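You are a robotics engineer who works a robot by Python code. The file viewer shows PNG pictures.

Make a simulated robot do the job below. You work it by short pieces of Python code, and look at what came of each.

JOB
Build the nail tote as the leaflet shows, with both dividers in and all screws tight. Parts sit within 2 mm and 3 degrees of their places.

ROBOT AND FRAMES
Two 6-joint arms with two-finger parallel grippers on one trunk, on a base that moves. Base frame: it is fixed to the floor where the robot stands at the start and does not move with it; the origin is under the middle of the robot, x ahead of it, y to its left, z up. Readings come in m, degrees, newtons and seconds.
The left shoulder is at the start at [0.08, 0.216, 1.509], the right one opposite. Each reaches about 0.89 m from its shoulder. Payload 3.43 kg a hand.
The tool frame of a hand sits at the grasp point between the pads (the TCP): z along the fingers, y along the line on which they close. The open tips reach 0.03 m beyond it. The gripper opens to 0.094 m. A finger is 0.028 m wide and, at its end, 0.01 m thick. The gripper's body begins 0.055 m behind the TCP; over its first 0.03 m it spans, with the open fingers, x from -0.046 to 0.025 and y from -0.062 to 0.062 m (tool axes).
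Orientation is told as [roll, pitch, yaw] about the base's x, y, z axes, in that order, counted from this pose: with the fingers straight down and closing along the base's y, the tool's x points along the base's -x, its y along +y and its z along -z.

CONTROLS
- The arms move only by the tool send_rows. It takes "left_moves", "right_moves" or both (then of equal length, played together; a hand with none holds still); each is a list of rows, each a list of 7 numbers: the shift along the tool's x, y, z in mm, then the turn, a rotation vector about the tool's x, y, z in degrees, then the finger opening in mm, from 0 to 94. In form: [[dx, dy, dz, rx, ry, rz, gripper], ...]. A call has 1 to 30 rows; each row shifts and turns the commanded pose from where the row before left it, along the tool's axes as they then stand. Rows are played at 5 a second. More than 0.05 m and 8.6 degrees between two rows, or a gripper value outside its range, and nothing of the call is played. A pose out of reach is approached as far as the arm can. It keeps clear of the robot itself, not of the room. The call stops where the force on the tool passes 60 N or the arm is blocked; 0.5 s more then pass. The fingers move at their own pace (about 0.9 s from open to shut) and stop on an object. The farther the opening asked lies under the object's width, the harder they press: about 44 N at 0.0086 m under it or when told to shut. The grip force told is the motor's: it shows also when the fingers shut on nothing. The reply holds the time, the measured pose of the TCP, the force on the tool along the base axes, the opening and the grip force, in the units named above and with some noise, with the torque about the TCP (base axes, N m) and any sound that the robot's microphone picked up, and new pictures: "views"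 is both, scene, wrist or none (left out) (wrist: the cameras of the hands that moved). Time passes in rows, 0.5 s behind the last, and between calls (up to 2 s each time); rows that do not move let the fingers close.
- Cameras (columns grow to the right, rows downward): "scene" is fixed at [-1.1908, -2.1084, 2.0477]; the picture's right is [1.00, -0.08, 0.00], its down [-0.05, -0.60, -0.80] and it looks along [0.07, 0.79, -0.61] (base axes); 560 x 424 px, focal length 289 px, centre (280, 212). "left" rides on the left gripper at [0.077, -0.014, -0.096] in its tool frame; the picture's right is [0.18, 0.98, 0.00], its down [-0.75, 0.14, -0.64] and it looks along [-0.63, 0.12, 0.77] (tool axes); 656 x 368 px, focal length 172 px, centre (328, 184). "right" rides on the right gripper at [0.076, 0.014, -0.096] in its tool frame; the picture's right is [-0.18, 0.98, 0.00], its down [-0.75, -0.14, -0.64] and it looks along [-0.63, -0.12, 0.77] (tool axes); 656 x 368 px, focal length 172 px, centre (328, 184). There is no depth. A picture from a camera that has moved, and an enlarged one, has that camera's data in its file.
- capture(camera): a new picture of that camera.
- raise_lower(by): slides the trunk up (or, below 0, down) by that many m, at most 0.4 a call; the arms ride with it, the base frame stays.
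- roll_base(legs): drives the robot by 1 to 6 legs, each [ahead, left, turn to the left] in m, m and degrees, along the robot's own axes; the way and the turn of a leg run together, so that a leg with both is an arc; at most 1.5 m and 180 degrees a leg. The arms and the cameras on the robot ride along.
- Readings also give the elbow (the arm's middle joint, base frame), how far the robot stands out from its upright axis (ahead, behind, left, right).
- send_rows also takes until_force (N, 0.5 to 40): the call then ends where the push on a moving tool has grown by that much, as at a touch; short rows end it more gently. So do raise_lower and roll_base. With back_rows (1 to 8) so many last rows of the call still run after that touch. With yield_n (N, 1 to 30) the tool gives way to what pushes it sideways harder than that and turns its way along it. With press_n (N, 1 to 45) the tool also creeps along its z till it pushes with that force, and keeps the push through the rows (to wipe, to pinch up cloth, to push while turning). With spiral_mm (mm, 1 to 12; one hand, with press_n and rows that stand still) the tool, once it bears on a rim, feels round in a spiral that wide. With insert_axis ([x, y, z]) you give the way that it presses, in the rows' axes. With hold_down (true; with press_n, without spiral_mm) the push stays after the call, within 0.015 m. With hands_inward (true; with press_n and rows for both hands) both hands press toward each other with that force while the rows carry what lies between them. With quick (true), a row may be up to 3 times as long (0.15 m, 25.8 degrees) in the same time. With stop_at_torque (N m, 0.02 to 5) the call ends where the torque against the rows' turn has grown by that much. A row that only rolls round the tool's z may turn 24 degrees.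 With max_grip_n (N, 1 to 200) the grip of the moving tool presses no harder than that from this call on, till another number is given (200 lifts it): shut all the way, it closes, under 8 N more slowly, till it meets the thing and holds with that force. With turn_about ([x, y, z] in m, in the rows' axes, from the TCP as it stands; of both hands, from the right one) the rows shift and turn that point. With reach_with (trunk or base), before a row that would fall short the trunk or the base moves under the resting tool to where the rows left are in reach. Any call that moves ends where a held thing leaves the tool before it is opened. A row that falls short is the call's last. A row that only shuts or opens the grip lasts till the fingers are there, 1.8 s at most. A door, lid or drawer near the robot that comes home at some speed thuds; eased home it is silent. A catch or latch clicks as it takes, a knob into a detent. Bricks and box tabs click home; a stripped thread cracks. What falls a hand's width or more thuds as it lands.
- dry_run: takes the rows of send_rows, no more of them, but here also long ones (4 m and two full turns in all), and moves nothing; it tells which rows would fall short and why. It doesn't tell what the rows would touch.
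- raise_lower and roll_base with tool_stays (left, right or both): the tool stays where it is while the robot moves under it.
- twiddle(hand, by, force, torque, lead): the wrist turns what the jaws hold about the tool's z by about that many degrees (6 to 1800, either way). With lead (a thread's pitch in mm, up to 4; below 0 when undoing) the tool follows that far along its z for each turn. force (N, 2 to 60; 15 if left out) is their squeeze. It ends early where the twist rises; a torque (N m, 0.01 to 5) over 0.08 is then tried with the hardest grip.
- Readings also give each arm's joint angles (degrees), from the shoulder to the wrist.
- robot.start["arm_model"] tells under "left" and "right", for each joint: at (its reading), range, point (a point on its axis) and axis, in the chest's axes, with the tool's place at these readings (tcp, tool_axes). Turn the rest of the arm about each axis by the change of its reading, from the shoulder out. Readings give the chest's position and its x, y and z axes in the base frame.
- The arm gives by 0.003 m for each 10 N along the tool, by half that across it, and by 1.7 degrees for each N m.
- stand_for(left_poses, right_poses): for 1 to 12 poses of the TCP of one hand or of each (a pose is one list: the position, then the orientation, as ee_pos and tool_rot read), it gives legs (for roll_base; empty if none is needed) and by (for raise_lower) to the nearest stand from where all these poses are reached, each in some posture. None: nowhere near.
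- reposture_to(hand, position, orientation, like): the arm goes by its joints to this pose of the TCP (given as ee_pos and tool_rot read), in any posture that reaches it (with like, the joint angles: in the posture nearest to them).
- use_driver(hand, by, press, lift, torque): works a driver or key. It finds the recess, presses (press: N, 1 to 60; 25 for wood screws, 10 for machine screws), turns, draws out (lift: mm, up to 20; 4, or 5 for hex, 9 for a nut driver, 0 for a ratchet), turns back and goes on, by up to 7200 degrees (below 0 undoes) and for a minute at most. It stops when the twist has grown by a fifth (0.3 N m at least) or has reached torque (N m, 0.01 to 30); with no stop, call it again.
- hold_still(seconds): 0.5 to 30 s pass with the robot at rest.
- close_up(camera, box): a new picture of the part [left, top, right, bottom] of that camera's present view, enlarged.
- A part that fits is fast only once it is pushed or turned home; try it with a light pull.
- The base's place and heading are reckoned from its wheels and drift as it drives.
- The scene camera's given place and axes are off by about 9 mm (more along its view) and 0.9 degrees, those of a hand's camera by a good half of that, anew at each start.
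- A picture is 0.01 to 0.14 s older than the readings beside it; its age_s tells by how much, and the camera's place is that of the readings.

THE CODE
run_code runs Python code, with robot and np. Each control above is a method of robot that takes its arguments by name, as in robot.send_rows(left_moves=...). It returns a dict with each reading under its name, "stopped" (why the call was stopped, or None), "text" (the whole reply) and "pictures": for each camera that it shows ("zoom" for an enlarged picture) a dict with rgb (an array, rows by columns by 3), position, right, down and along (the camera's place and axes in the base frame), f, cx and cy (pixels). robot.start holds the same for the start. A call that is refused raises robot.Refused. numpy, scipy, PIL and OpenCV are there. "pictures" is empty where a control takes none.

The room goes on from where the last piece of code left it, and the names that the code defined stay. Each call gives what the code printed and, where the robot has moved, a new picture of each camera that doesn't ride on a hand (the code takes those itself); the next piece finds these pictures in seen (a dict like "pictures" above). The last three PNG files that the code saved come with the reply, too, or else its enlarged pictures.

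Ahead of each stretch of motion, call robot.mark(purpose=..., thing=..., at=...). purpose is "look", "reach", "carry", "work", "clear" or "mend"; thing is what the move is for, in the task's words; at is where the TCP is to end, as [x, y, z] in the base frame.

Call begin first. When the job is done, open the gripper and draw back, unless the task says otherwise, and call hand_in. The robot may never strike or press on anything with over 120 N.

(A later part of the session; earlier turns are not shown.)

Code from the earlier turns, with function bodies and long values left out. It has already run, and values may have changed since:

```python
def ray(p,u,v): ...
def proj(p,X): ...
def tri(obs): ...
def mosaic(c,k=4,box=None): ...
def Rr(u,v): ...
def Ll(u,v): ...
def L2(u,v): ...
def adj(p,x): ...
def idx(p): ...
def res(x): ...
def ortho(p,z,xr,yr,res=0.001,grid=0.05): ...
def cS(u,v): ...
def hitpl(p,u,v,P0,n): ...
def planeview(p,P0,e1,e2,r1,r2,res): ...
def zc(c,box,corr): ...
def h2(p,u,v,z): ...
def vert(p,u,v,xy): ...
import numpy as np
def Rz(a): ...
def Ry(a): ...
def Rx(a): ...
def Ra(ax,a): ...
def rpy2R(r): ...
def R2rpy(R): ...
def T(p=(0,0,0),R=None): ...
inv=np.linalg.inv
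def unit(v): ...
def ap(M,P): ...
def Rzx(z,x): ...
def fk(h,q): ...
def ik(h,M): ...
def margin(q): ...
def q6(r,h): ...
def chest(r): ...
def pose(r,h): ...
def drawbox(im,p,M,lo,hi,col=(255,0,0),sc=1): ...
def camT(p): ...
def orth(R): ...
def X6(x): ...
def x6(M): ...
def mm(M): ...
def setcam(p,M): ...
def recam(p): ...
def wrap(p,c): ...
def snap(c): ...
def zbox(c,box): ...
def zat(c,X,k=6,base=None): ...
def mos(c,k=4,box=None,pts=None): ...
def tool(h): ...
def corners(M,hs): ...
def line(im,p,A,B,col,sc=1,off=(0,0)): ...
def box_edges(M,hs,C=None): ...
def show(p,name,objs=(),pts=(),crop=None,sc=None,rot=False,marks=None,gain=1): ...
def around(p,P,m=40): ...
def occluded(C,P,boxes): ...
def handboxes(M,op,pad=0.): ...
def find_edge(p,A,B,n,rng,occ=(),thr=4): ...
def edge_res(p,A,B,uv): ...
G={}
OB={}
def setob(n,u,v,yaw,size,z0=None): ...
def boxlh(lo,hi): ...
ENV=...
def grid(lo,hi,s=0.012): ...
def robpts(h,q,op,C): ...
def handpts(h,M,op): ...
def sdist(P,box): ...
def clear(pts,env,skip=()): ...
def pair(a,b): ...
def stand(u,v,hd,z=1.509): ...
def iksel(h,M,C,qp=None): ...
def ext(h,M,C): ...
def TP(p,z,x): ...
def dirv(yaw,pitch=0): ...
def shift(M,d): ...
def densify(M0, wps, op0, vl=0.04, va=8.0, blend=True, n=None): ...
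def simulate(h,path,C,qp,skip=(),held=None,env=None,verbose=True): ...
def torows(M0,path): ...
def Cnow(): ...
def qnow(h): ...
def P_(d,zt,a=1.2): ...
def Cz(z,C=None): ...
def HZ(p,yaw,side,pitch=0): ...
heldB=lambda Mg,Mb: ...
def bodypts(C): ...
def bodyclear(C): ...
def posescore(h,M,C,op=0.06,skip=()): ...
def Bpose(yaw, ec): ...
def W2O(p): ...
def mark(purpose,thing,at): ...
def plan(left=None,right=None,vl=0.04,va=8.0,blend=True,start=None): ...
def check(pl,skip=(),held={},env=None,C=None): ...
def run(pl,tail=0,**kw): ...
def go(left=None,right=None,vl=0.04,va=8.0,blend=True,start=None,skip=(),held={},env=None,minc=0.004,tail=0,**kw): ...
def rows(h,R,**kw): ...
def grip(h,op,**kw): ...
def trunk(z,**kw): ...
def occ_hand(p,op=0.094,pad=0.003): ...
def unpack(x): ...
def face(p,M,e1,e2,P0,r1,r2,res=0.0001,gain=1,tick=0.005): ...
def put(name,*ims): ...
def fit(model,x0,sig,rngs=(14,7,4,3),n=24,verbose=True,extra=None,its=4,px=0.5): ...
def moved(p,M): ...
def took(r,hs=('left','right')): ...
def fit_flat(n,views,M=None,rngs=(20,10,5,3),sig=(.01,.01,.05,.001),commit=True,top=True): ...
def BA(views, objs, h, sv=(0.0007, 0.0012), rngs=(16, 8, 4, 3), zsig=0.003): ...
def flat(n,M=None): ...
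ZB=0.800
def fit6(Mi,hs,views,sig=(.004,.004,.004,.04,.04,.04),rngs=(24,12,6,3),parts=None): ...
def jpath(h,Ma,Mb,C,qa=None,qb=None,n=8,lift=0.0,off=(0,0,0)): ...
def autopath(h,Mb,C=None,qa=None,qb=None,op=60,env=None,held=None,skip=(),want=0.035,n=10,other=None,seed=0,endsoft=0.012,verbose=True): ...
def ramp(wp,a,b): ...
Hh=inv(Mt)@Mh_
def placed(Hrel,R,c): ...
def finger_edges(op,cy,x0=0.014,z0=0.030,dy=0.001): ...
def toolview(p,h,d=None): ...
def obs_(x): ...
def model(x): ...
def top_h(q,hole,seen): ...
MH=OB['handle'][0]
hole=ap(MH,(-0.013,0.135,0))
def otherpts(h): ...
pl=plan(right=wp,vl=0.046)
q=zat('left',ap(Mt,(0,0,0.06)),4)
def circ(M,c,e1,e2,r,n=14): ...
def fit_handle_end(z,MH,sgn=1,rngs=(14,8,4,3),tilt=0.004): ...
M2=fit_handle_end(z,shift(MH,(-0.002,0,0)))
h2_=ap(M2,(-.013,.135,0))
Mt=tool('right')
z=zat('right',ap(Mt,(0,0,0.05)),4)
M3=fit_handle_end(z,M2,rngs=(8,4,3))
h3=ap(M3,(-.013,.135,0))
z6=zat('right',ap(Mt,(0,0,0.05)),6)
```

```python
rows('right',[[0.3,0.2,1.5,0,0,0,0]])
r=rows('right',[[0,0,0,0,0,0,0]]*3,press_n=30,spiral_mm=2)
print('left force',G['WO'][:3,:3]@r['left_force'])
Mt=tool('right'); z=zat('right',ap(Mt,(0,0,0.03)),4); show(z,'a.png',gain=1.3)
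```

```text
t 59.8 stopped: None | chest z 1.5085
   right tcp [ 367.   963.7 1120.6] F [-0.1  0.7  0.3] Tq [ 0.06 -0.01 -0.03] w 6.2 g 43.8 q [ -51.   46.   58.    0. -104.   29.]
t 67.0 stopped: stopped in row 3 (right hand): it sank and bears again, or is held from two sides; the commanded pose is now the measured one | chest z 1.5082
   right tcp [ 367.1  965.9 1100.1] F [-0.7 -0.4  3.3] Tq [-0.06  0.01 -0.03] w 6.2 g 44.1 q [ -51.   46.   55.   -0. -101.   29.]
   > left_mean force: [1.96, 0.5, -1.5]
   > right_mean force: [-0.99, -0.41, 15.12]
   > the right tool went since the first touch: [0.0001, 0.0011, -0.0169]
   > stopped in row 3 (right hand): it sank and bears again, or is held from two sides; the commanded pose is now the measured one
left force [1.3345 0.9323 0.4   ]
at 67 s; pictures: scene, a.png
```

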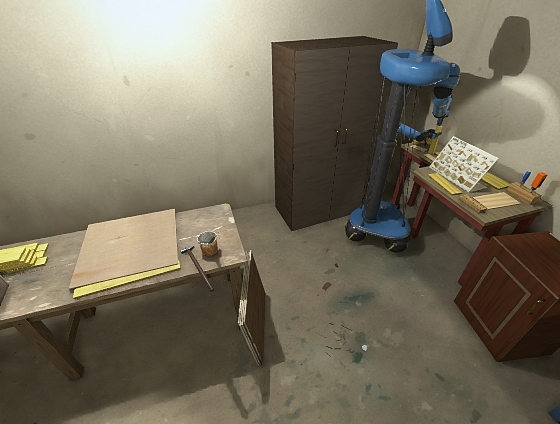

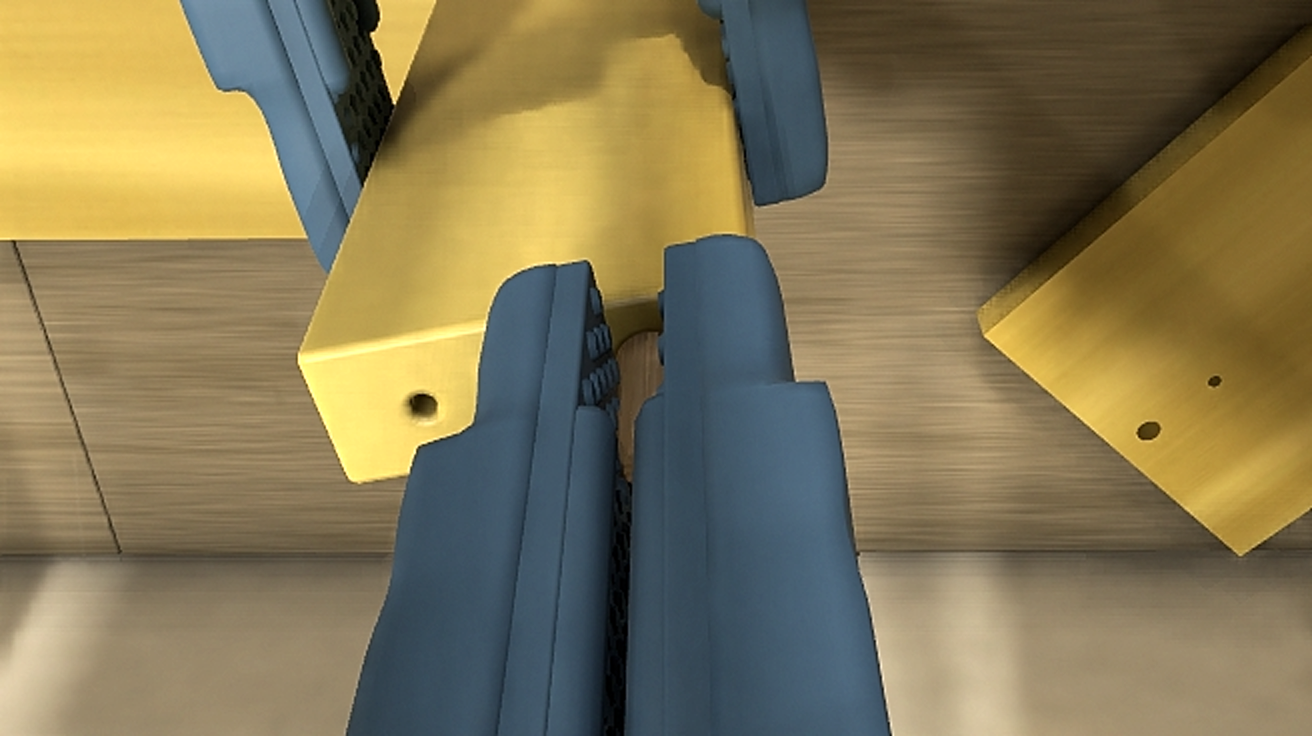

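```python
r=rows('right',[[0,0,-3.0,0,0,0,0],[0,0,0,0,0,0,0],[0,0,0,0,0,0,0],[0,0,0,0,0,0,0]])
```

```text
t 67.9 stopped: None | chest z 1.5078
   right tcp [ 365.8  965.7 1100.3] F [ 0.8 -0.2 -5. ] Tq [ 0.02 -0.03  0.  ] w 6.2 g 43.9 q [ -51.   45.   56.   -0. -101.   29.]
   > left_mean force: [-0.3, -0.02, 2.6]
   > right_mean force: [0.31, -0.05, -3.57]
at 68 s; pictures: scene
```

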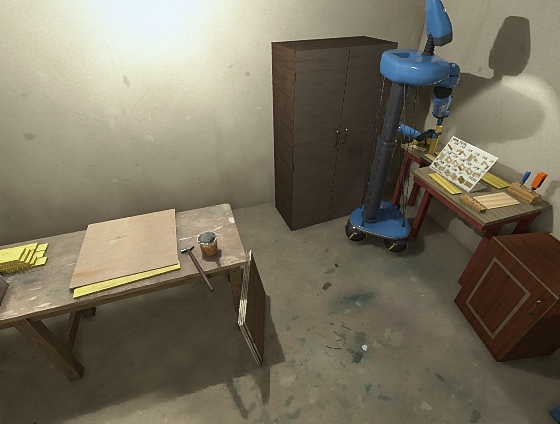

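```python
mark('clear','dowel',hole+[0,0,0.075])
rows('right',[[0,0,1.5,0,0,0,22],[0,0,0,0,0,0,22],[0,0,0,0,0,0,22],[0,0,-15,0,0,0,22],[0,0,-25,0,0,0,22]])
Mt=tool('right'); z=zat('right',ap(M3,(0,0.135,0)),4); z['occ']=occ_hand(z,.022,0.001)+[(M3@T((-.013,.14,0)),np.array([.005,.007,.005]))]
M4=fit_handle_end(z,M2,rngs=(10,5,3))
z6=zat('right',ap(M4,(-.013,.14,0)),6)
put('a.png',face(z6,M4,(1,0,0),(0,1,0),(0,.135,0),(-.03,.03),(-.01,.02),res=0.00006,tick=0.002,gain=1.3))
show(z6,'b.png',pts=[ap(M4,(-.013,.135+h,0)) for h in(0,.008,.009,.010,.011)],gain=1.3)
b=mos('right',box=(400,0,656,270)); b['occ']=occ_hand(b,.022)+handboxes(tool('left'),.05,.004)
Bn=fit_flat('endB',[b],flat('endB')[0]@T(R=Ry(180)) if OB['endB'][0][2,2]<0 else None,commit=False,rngs=(12,6,3))
show(b,'c.png',[(Bn,OB['endB'][1])],crop=(1500,200,2624,1000))
```

```text
t 69.9 stopped: None | chest z 1.5078
   right tcp [ 367.5  964.7 1141.9] F [ 0.4  0.8 -0.2] Tq [ 0.    0.   -0.05] w 22.1 g 0.0 q [ -51.   46.   61.   -0. -107.   28.]
fit n 313 median px 0.43 inliers 0.82
[ -0.17  -0.21  -1.66  10.73 -18.69   7.94  -0.3    0.     0.03] [0.03 0.14 0.07 1.3  1.63 0.68 0.03 0.3  0.03]
fit n 103 median px 0.08 inliers 1.00
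endB [ 485.95 1187.3   809.35   -0.17    0.13   48.3 ] moved [-0.02 -0.46  0.1   1.85] sd [0.07 0.09 0.04 0.14]
at 70 s; pictures: scene, a.png, b.png, c.png
```

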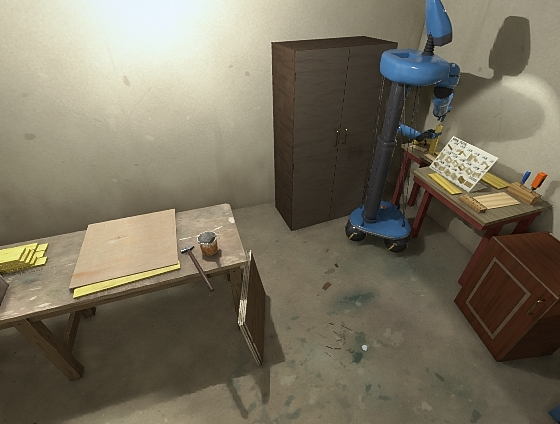

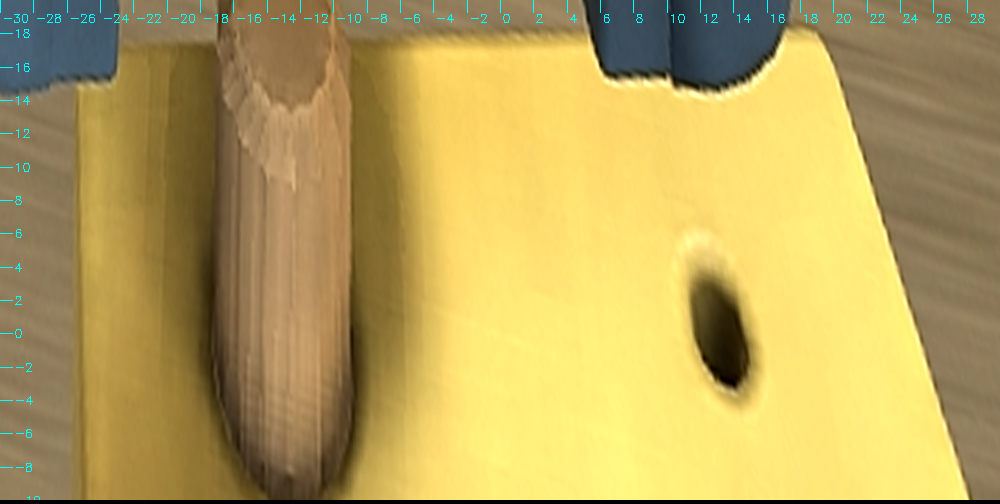

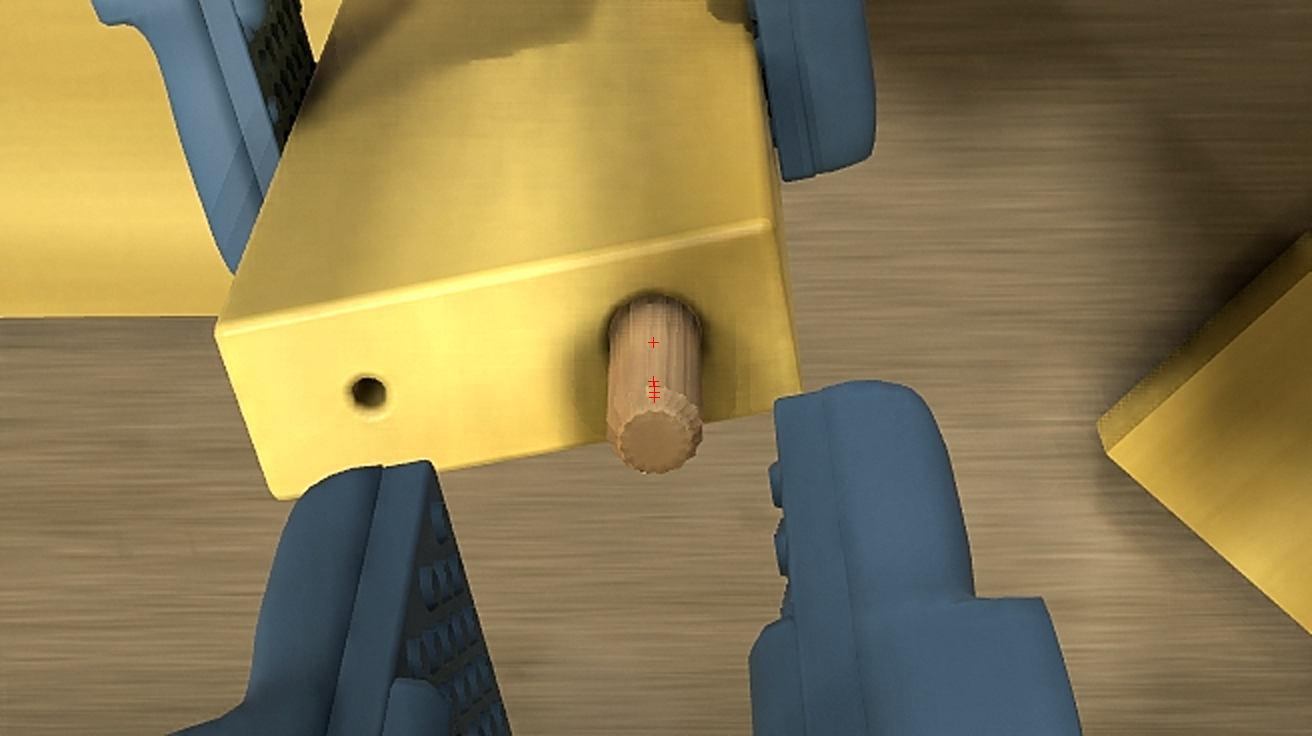

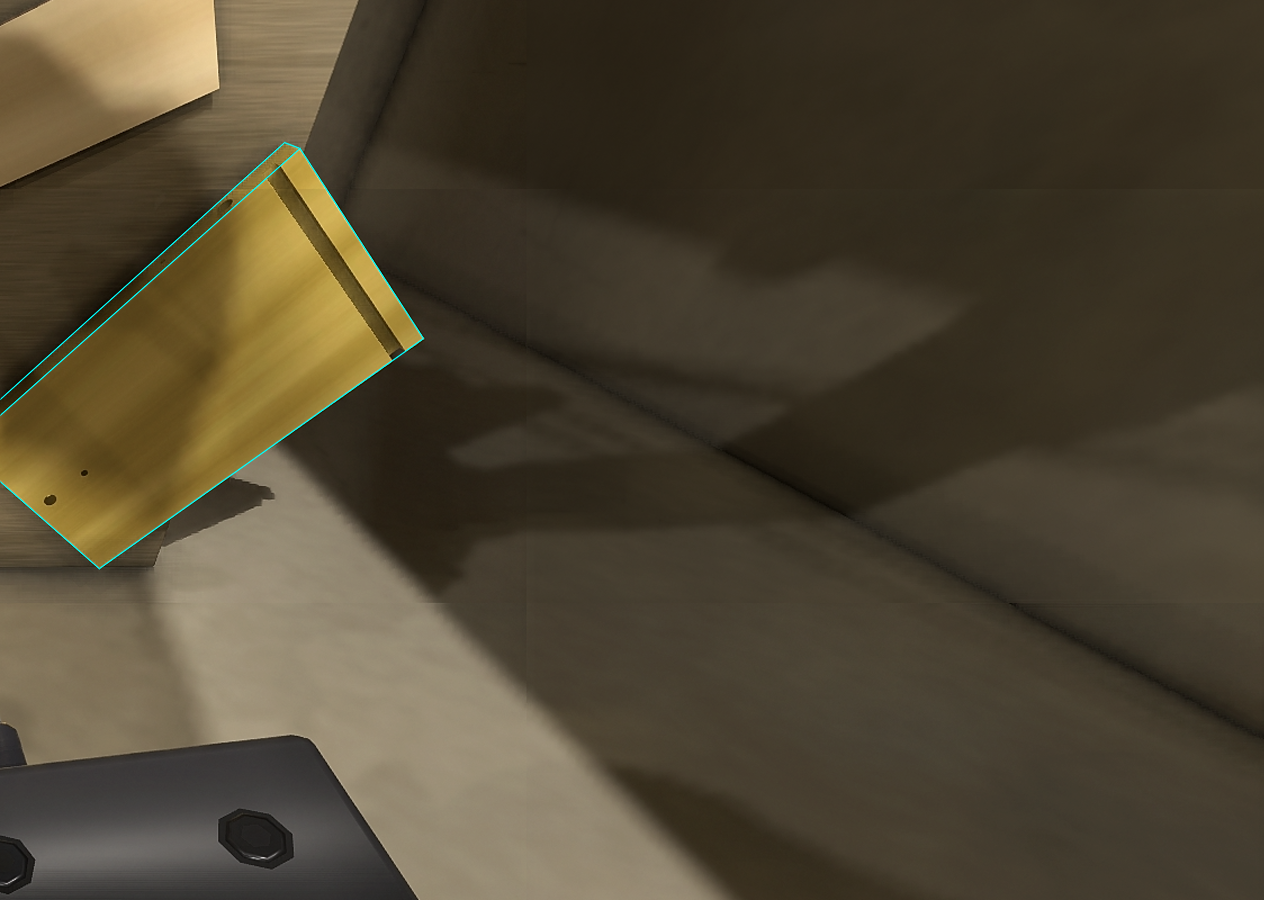

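```python
OB['endB']=(flat('endB',Bn)[0],OB['endB'][1])
dt=ap(inv(Mt),ap(M4,(-.0135,.135+.0195,0))); print(dt*1000)
mark('work','dowel',hole+[0,0,0.04])
dx,dy,dz=dt*1000-[0,-7.5,30+3]
rows('right',[[dx/2,dy/2,dz*0.4,0,0,0,6],[dx/2,dy/2,dz*0.4,0,0,0,6],[0,0,dz*0.2,0,0,0,6]])
Mt=tool('right'); z6=zat('right',ap(Mt,(0,0,0.03)),6); show(z6,'a.png',gain=1.3)
q=zat('left',ap(Mt,(0,0,0.04)),6); show(q,'b.png',gain=1.3)
```

```text
[ 0.0354  1.48   53.2977]
t 70.8 stopped: None | chest z 1.5078
   right tcp [ 363.9  972.5 1120.1] F [-0.2 -0.2  0.8] Tq [-0.02 -0.01  0.  ] w 6.6 g 0.0 q [ -52.   47.   57.   -0. -103.   29.]
at 71 s; pictures: scene, a.png, b.png
```

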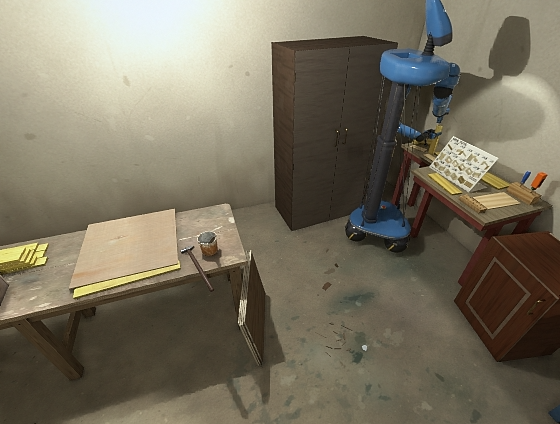

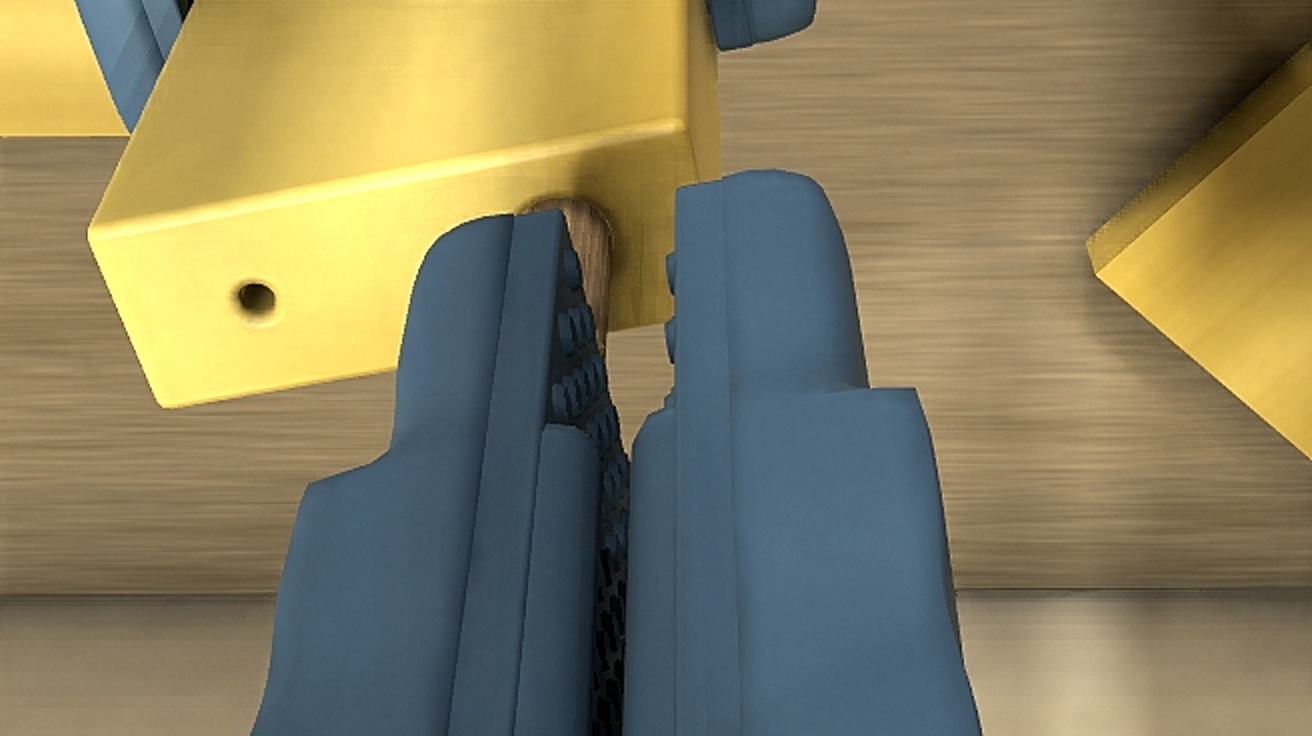

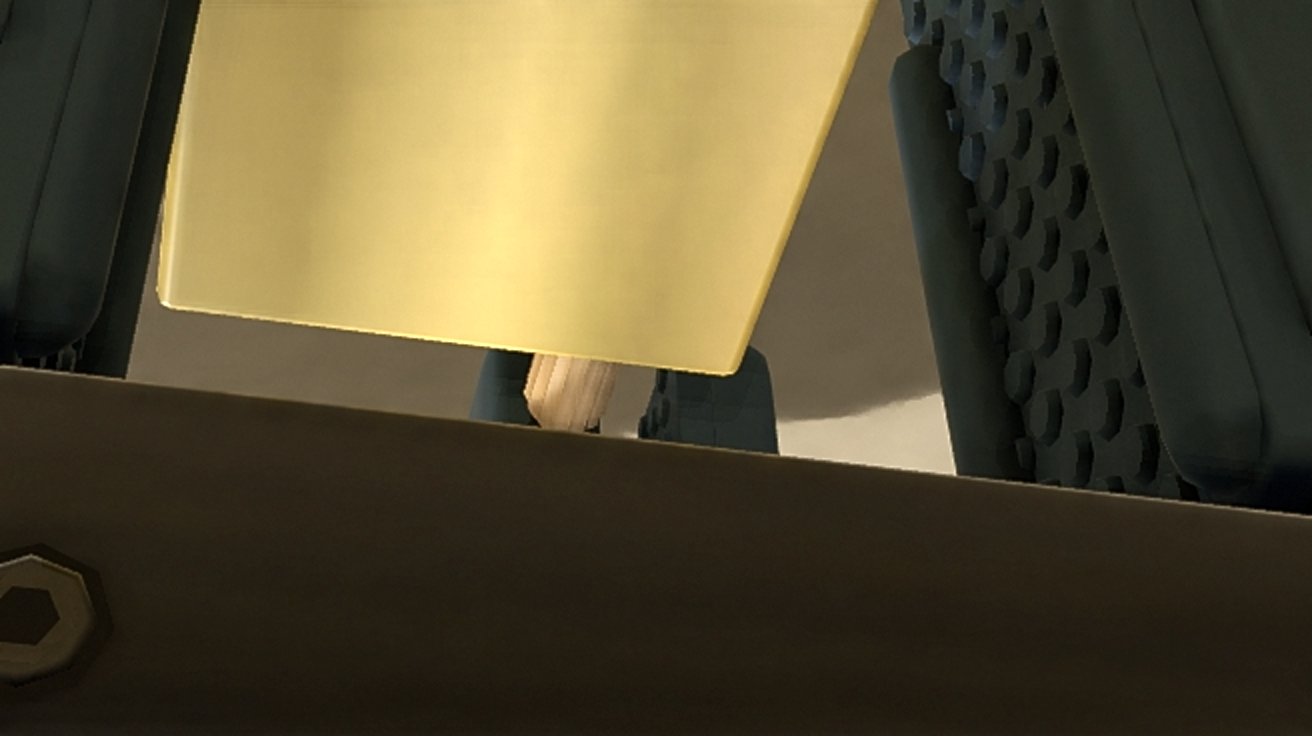

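```python
r=rows('right',[[0,0,0,0,0,0,6]]*10,press_n=38)
print('left force',G['WO'][:3,:3]@r['left_force'])
Mt=tool('right'); z6=zat('right',ap(Mt,(0,0,0.03)),6); show(z6,'a.png',gain=1.3)
```

```text
t 73.1 stopped: None | chest z 1.5074
   right tcp [ 363.7  973.9 1112.9] F [-6.2 -5.3 38.4] Tq [-0.47  0.08  0.01] w 6.7 g 1.7 q [ -52.   47.   54.   -1. -101.   30.]
   > left_mean force: [5.79, 5.48, -1.04]
   > right_mean force: [-3.4, -4.3, 28.01]
left force [10.4912  7.0897 -3.1   ]
at 73 s; pictures: scene, a.png
```

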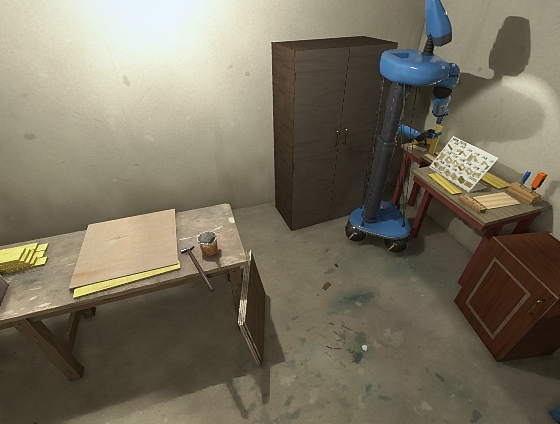

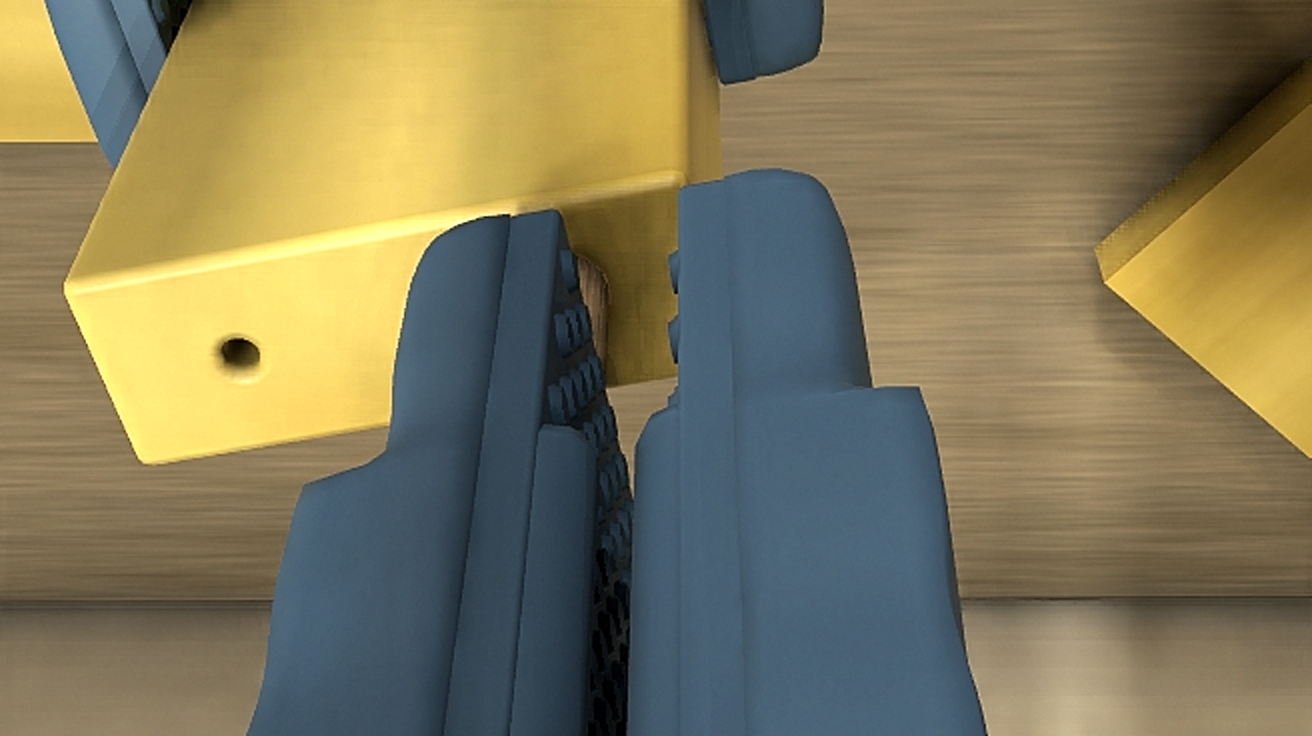

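```python
def tl(h,v): return tool(h)[:3,:3].T@np.array(v,float)
dv=tl('right',(-1.8,-1.5,0))
r=rows('right',[[dv[0]/2,dv[1]/2,0,0,0,0,6]]*2+[[0,0,0,0,0,0,6]]*8,press_n=45)
print('left force',G['WO'][:3,:3]@r['left_force'])
def handle_gap():
    Mt=tool('right'); z=zat('right',ap(Mt,(0,-0.01,0.04)),4); z['occ']=occ_hand(z,.007,0.001)+[(M4@T((-.013,.14,0)),np.array([.005,.009,.005]))]
    M=fit_handle_end(z,M4,rngs=(14,8,4,3)); print('end face in tool',ap(inv(Mt),ap(M,(-.013,.135,0)))*1000); return z,M
z,M5=handle_gap(); show(z,'a.png',[(M5,OB['handle'][1])],gain=1.3)
```

```text
t 75.3 stopped: None | chest z 1.508
   right tcp [ 363.7  973.7 1107.9] F [-5.3 -4.6 46.7] Tq [-0.52  0.06 -0.11] w 6.6 g 1.7 q [ -52.   47.   54.   -1. -101.   30.]
   > left_mean force: [6.66, 5.97, -3.49]
   > right_mean force: [-3.99, -4.5, 43.82]
left force [ 9.4058  4.9751 -4.    ]
fit n 247 median px 0.37 inliers 0.83
[ -0.09  -2.1    0.58   3.86 -19.24   7.39  -0.23   0.    -0.04] [0.05 0.14 0.1  1.33 1.53 0.86 0.04 0.3  0.03]
end face in tool [-1.9046 -8.5867 41.1093]
at 75 s; pictures: scene, a.png
```

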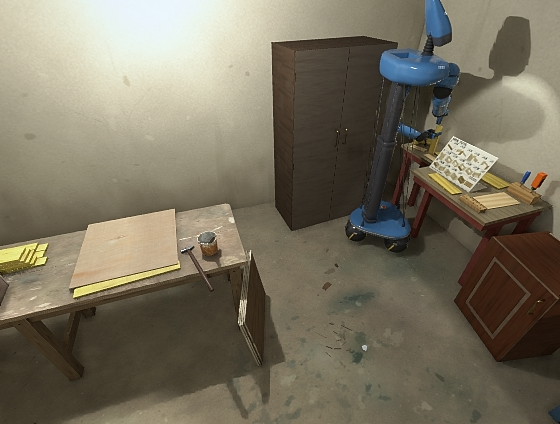

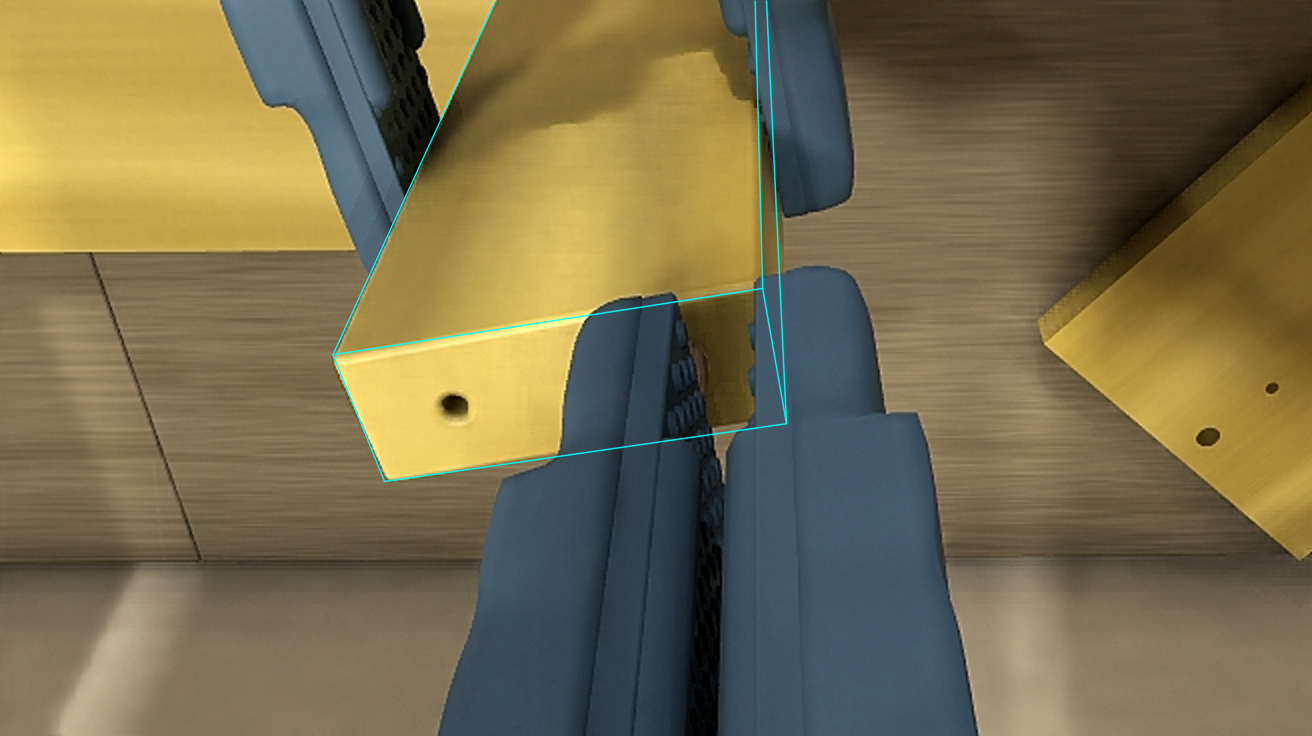

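```python
def darkspot(p,uv,r=22):
    g=p['rgb'].astype(float).mean(2); u,v=int(uv[0]),int(uv[1]); s=g[v-r:v+r,u-r:u+r]; th=(np.percentile(s,60)+s.min())/2
    w=np.clip(th-s,0,None); yy,xx=np.mgrid[v-r:v+r,u-r:u+r]; return np.array([(w*xx).sum(),(w*yy).sum()])/w.sum()+0.5
def pilot_dir():
    z=zbox('right',[246,92,410,184]); uv=darkspot(z,proj(z,ap(M5,(.013,.135,0)))); Mt=tool('right'); d=Mt[:3,:3].T@ray(z,*uv); c=ap(inv(Mt),z['position']); return uv,c+d*(0.040-c[2])/d[2]
print(pilot_dir())
r=rows('right',[[0,0,0,0,0,0,6]]*6,press_n=45)
print(pilot_dir())
```

```text
(array([183.1502, 282.0079]), array([-0.0005, -0.0345,  0.04  ]))
t 76.7 stopped: None | chest z 1.508
   right tcp [ 363.7  973.7 1107.7] F [-5.3 -2.8 44.4] Tq [-0.46  0.09 -0.07] w 6.6 g 1.2 q [ -52.   47.   54.   -1. -100.   30.]
   > left_mean force: [7.59, 6.38, -3.6]
   > right_mean force: [-5.01, -4.89, 44.81]
(array([182.9458, 282.7878]), array([-0.0007, -0.0346,  0.04  ]))
at 77 s; pictures: scene, 575_zoom.png, 581_zoom.png
```

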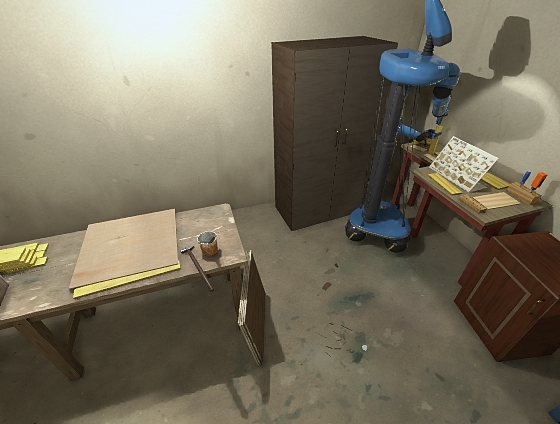

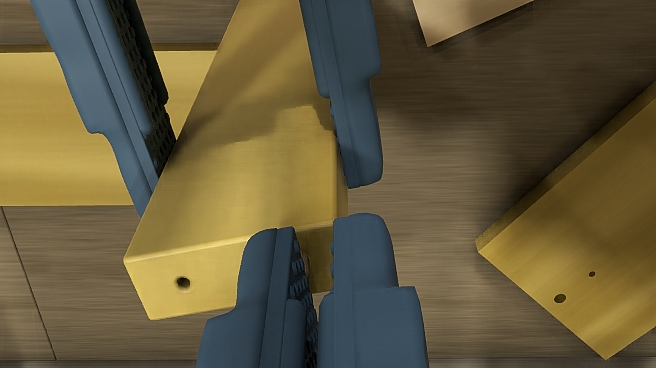

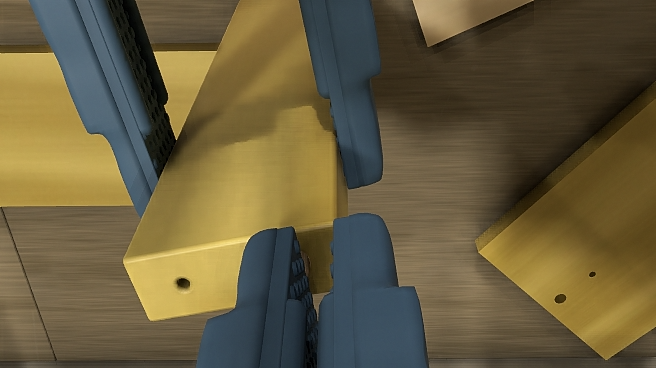

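```python
mark('clear','dowel',hole+[0,0,0.075])
dv=tl('right',(1.8,1.5,0))
rows('right',[[dv[0],dv[1],-14,0,0,0,6],[0,-3,-20,0,0,0,24],[0,-3,-20,0,0,0,24]])
Mt=tool('right'); z=zat('right',ap(M4,(0,0.135,0)),4); z['occ']=occ_hand(z,.024,0.001)+[(M4@T((-.013,.14,0)),np.array([.005,.007,.005]))]
M5=fit_handle_end(z,M4,rngs=(10,5,3)); print(ap(M5,(0,.135,0)))
z6=zat('right',ap(M5,(-.013,.14,0)),6)
show(z6,'b.png',pts=[ap(M5,(-.013,.135+h,0)) for h in(0,.005,.010,.015)],gain=1.3,crop=(160,90,500,280),sc=4)
```

```text
t 77.8 stopped: None | chest z 1.5083
   right tcp [ 364.8  969.  1140.5] F [ 0.3 -0.4 -0.2] Tq [ 0.02  0.02 -0.01] w 23.8 g 0.1 q [ -51.   47.   60.   -0. -107.   29.]
fit n 322 median px 0.55 inliers 0.78
[ -0.36  -1.47   0.6    8.97 -32.3   10.87  -0.65   0.34   0.02] [0.03 0.15 0.07 1.42 1.55 0.76 0.03 0.09 0.03]
[0.3697 0.9527 1.0678]
at 78 s; pictures: scene, b.png
```

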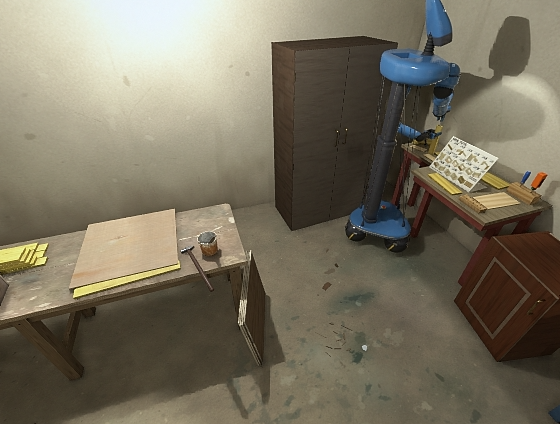

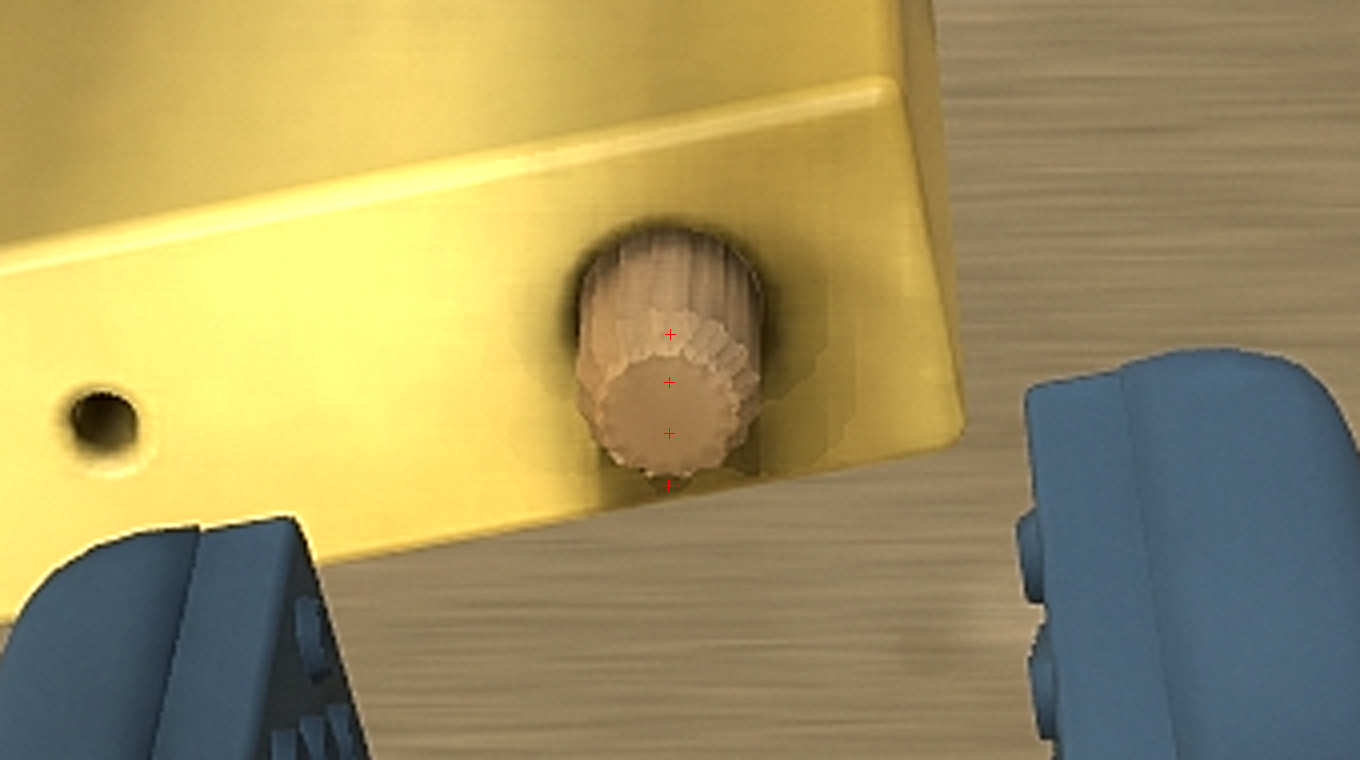

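```python
MB=OB['endB'][0].copy(); yB=np.degrees(np.arctan2(MB[1,0],MB[0,0])); MB=T((MB[0,3],MB[1,3],ZB+.0075),Rz(yB)); OB['endB']=(MB,OB['endB'][1]); print(mm(MB))
holeB=ap(MB,(0,-.093,.0075)); print(holeB)
# handle on panel B: local -x toward the panel's top, +y end down
MHg=T(ap(MB,(0,-.080,.0075+.135)),np.stack([MB[:3,1],-MB[:3,2],np.cross(MB[:3,1],-MB[:3,2])],1))
Mg3=MHg@inv(Hh); print(np.round(Mg3,3))
HH=np.vstack([ap(Hh,grid((-.025,-.135,-.009),(.025,.135,.009),0.025)),ap(Hh,[(-.013,.145,0)])])
dz=0.13
for z in(1.40,1.38,1.36): print(z,[np.round(q) for q in ik('left',inv(Cz(z))@Mg3)[:2]],ext('left',Mg3,Cz(z)))
Mpre=shift(Mg3,(0,0,0.025+dz))
E2={**ENV,'B':OB['endB'],'s2':OB['side2'],'d1':OB['div1'],'d2':OB['div2']}
qb=[q for q in ik('left',inv(Cnow())@Mpre) if q[4]<0][0]; print(qb)
MRr=TP((0.47,0.70,1.22),dirv(15,-80),dirv(195)); qr=iksel('right',MRr,Cnow(),qnow('right')); print(qr,clear(robpts('right',qr,.05,Cz(1.509-dz)),ENV))
oth={k:(Q[::max(1,len(Q)//14)],r+(0.01 if r==0 else 0)) for k,(Q,r) in robpts('right',qr,.05,Cnow()).items()}
wpL=autopath('left',Mpre,qb=qb,env=E2,op=50,held=HH,other=oth,n=12,endsoft=0.02)
M0={h:tool(h) for h in('left','right')}
PR=densify(M0['right'],[shift(M0['right'],(0.02,-.04,.03)),(MRr,50)],24); PL=densify(M0['left'],wpL,0)
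PL=[(M0['left'],0)]*2+PL; PR=PR+[PR[-1]]*(len(PL)-len(PR))
pl=(M0,{'left':PL,'right':PR}); S=check(pl,held={'left':HH},env=E2)
print([np.round(M[:3,3],2).tolist() for M,_ in PL[::3]])
```

```text
[ 485.95 1187.3   807.5     0.      0.     48.3 ]
[0.5554 1.1254 0.815 ]
[[ 0.004  0.75   0.662  0.529]
 [-0.004 -0.662  0.75   1.115]
 [ 1.    -0.006  0.     0.875]
 [ 0.     0.     0.     1.   ]]
1.4 [array([   6.,   19.,   39., -110.,  -61.,  -54.]), array([  6.,  19.,  39.,  70.,  61., 126.])] 0.6652763158791981
1.38 [array([   6.,   16.,   49., -106.,  -59.,  -61.]), array([  6.,  16.,  49.,  74.,  59., 119.])] 0.6495979831092642
1.36 [array([   6.,   14.,   57., -103.,  -58.,  -67.]), array([  6.,  14.,  57.,  77.,  58., 113.])] 0.6341628361749445
[   5.5755   13.1389   58.6879 -102.1191  -57.4789  -68.6005]
[ -23.0641   42.4356   83.411     0.8657 -115.8613   -4.0402] (0.0698, ('fore', 'leaf'))
autopath cost 0.706 [ -1. -16.  28.  10.  10.   1.   1.   2.  -4.  -9.  -3.  -1.] ends -0.000 0.057
left 27 rows; margin 44.1 (8, array([ -12.,  -22.,   99., -108.,  -45.,   63.])) max step 11 ext 0.629 clear (-0.0004, ('held', 'b2'), 0) end q [   6.   13.   59. -102.  -57.  -69.]
right 27 rows; margin -1.7 (5, array([ -33.,   42.,   81.,   -1., -117.,    7.])) max step 5 ext 0.620 clear (0.1114, ('body', 'wall'), 8) end q [ -23.   42.   83.    1. -116.   -4.]
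   arms apart (0.0414, ('held', 'fing'), 0)
[[0.35, 0.95, 1.01], [0.35, 0.96, 1.02], [0.36, 0.98, 1.05], [0.37, 1.0, 1.07], [0.39, 1.01, 1.07], [0.42, 1.03, 1.05], [0.46, 1.05, 1.03], [0.49, 1.08, 1.02], [0.52, 1.1, 1.03]]
at 78 s; pictures: none, as the robot has not moved
```

```python
MRr=TP((0.47,0.70,1.21),dirv(15,-75),dirv(195)); qr=iksel('right',MRr,Cnow(),qnow('right'))
oth={k:(Q[::max(1,len(Q)//14)],r+(0.01 if r==0 else 0)) for k,(Q,r) in robpts('right',qr,.05,Cnow()).items()}
Ml=shift(M0['left'],(0,0,0.04))
wpL=autopath('left',Mpre,qa=iksel('left',Ml,Cnow(),qnow('left')),qb=qb,env=E2,op=50,held=HH,other=oth,n=12,endsoft=0.02)
PR=densify(M0['right'],[shift(M0['right'],(0.025,-.04,.025)),(MRr,50)],24); PL=densify(M0['left'],[Ml]+wpL,0)
PL=[(M0['left'],0)]*2+PL; PR=PR+[PR[-1]]*(len(PL)-len(PR))
pl=(M0,{'left':PL,'right':PR}); S=check(pl,held={'left':HH},env=E2)
s=simulate('left',PL[3:],Cnow(),qnow('left'),held=HH,env=E2)
if s['clear'][0]>0.015 and S['right']['margin']>0:
    mark('carry','handle',Mg3); run(pl); trunk(1.509-dz)
    p=mos('left',box=(0,0,656,230)); p['occ']=occ_hand(p,.05); Mt=tool('left')
    show(p,'a.png',[(Mt@Hh,OB['handle'][1]),'endB'],crop=(500,0,2200,1000))
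```

```text
autopath cost 0.640 [ 3. -1.  2. -1.  0. -1.  3.  1. -1. -2.  3.  2.] ends 0.026 0.057
left 28 rows; margin 42.9 (3, array([ -19.,  -23.,   99., -105.,  -44.,  107.])) max step 8 ext 0.629 clear (-0.0004, ('held', 'b2'), 0) end q [   6.   13.   59. -102.  -57.  -69.]
right 28 rows; margin 1.1 (4, array([ -36.,   41.,   80.,   -1., -114.,   11.])) max step 6 ext 0.621 clear (0.1168, ('body', 'wall'), 8) end q [ -23.   39.   88.    1. -111.   -4.]
   arms apart (0.0397, ('held', 'fing'), 0)
left 25 rows; margin 42.9 (0, array([ -19.,  -23.,   99., -105.,  -44.,  107.])) max step 13 ext 0.629 clear (0.0249, ('held', 's2'), 0) end q [   6.   13.   59. -102.  -57.  -69.]
t 83.8 stopped: None | chest z 1.5084
   left tcp [ 528.5 1117.2 1030.6] F [ 0.9  0.3 -0.9] Tq [-0.05  0.02  0.03] w 49.4 g 43.6 q [   6.   13.   59. -102.  -58.  -68.]
   right tcp [ 468.1  700.5 1208.6] F [-0.9  0.1 -0.1] Tq [ 0.01 -0.02 -0.02] w 49.9 g 0.0 q [ -23.   38.   88.    1. -111.   -4.]
t 85.9 stopped: None | chest z 1.3791
   left tcp [ 528.  1117.   900.2] F [ 0.4 -0.8 -2. ] Tq [-0.02  0.03 -0.03] w 49.4 g 43.9 q [   6.   13.   59. -102.  -57.  -68.]
   right tcp [ 468.6  701.1 1081.4] F [-0.5 -0.5 -0.9] Tq [-0.01  0.02  0.  ] w 49.9 g 0.1 q [ -23.   39.   88.    1. -111.   -4.]
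at 86 s; pictures: scene, a.png
```

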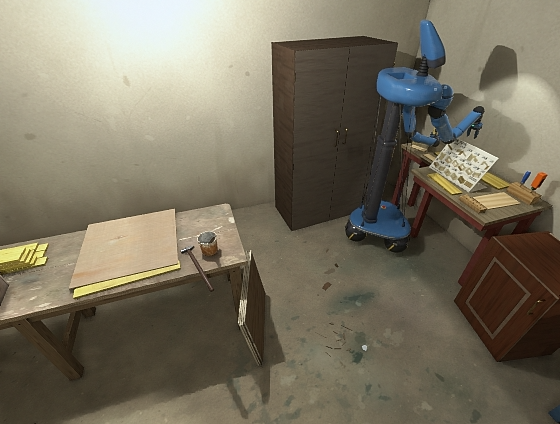

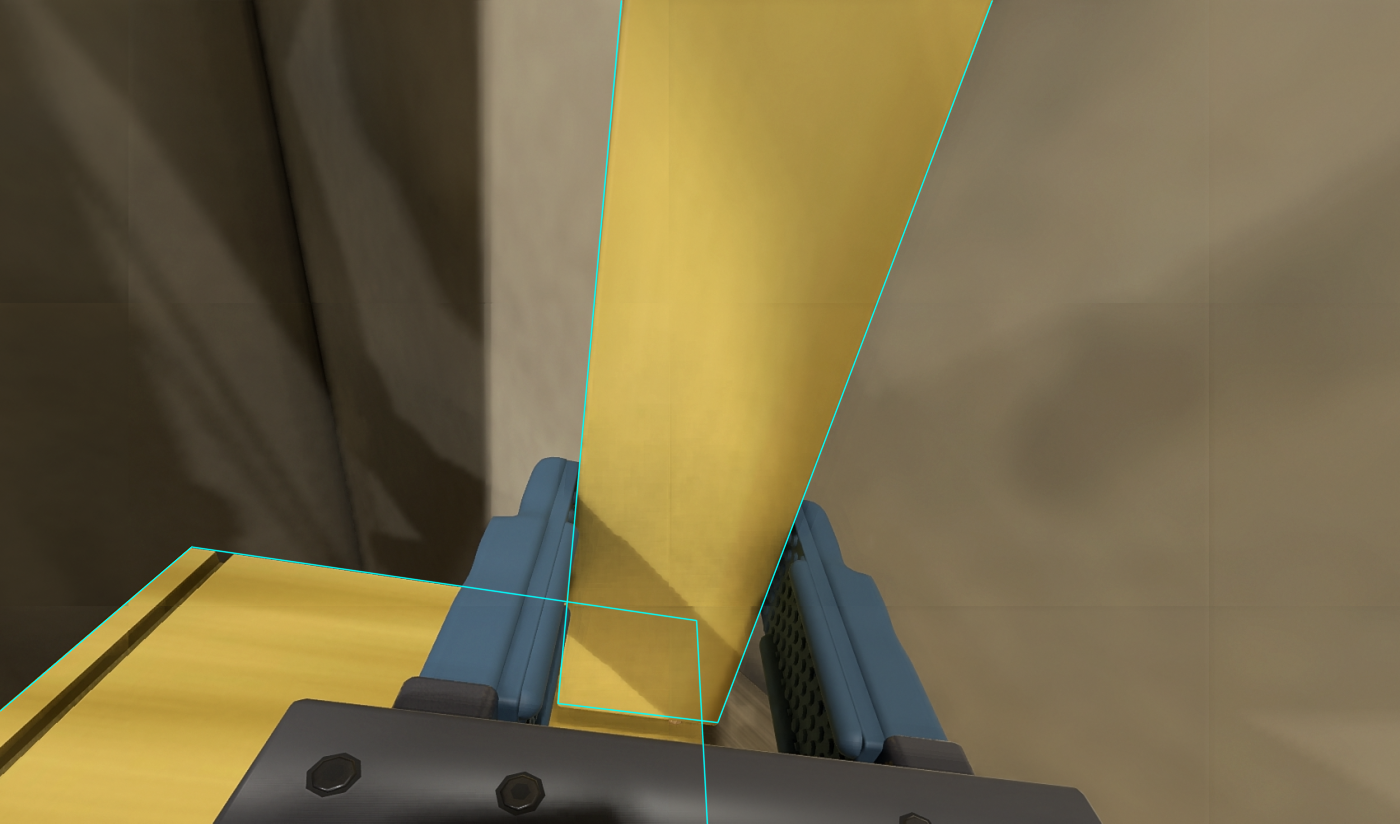

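```python
p=mos('left',box=(0,0,656,270)); p['occ']=occ_hand(p,.05)
hsH=np.array([.025,.135,.009]); hsE=np.array([.07,.105,.0075])
MHn=fit6(Mt@Hh,hsH-0.0002,[p],sig=(.002,.002,.002,.01,.01,.01),rngs=(8,4,3)); mk=list(G['marks'][id(p)])
p['occ']=p['occ']+[(MHn,hsH+.001)]
MBv=fit6(MB,hsE,[p],sig=(.003,.003,.001,.002,.002,.02),rngs=(10,5,3)); mk+=G['marks'][id(p)]
def rel3(MHn,MBv):
    Mi=inv(MBv); tip=ap(Mi@MHn,(-.013,.145,0))-[0,-.093,.0075]; R=(Mi@MHn)[:3,:3]
    print('tip from hole (panel axes) mm',np.round(tip*1000,2),'twist deg %.2f'%np.degrees(np.arctan2(-R[0,0],R[1,0])),'lean',np.round(np.degrees(-R[:2,1]),2)); return tip
rel3(MHn,MBv)
show(p,'a.png',[(MHn,hsH),(MBv,hsE)],crop=(0,0,2200,1200),marks=mk)
z=zat('right',holeB+[0,0,0.02],6); show(z,'b.png',[(MHn,hsH),(MBv,hsE)],pts=[ap(MBv,(0,-.093,.0075)),ap(MHn,(-.013,.145,0))],gain=1.3)
```

```text
fit n 16 median px 0.06 inliers 1.00
  delta [-0.14 -0.    0.55  0.43  0.01 -0.16] sd [0.06 2.   0.2  0.22 0.57 0.07]
fit n 15 median px 0.02 inliers 1.00
  delta [-0.51  0.31 -0.03 -0.    0.    0.  ] sd [1.07 0.97 0.89 0.11 0.11 0.24]
tip from hole (panel axes) mm [-0.03  1.59 15.65] twist deg 0.12 lean [0.2 0.1]
at 86 s; pictures: a.png, b.png
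```

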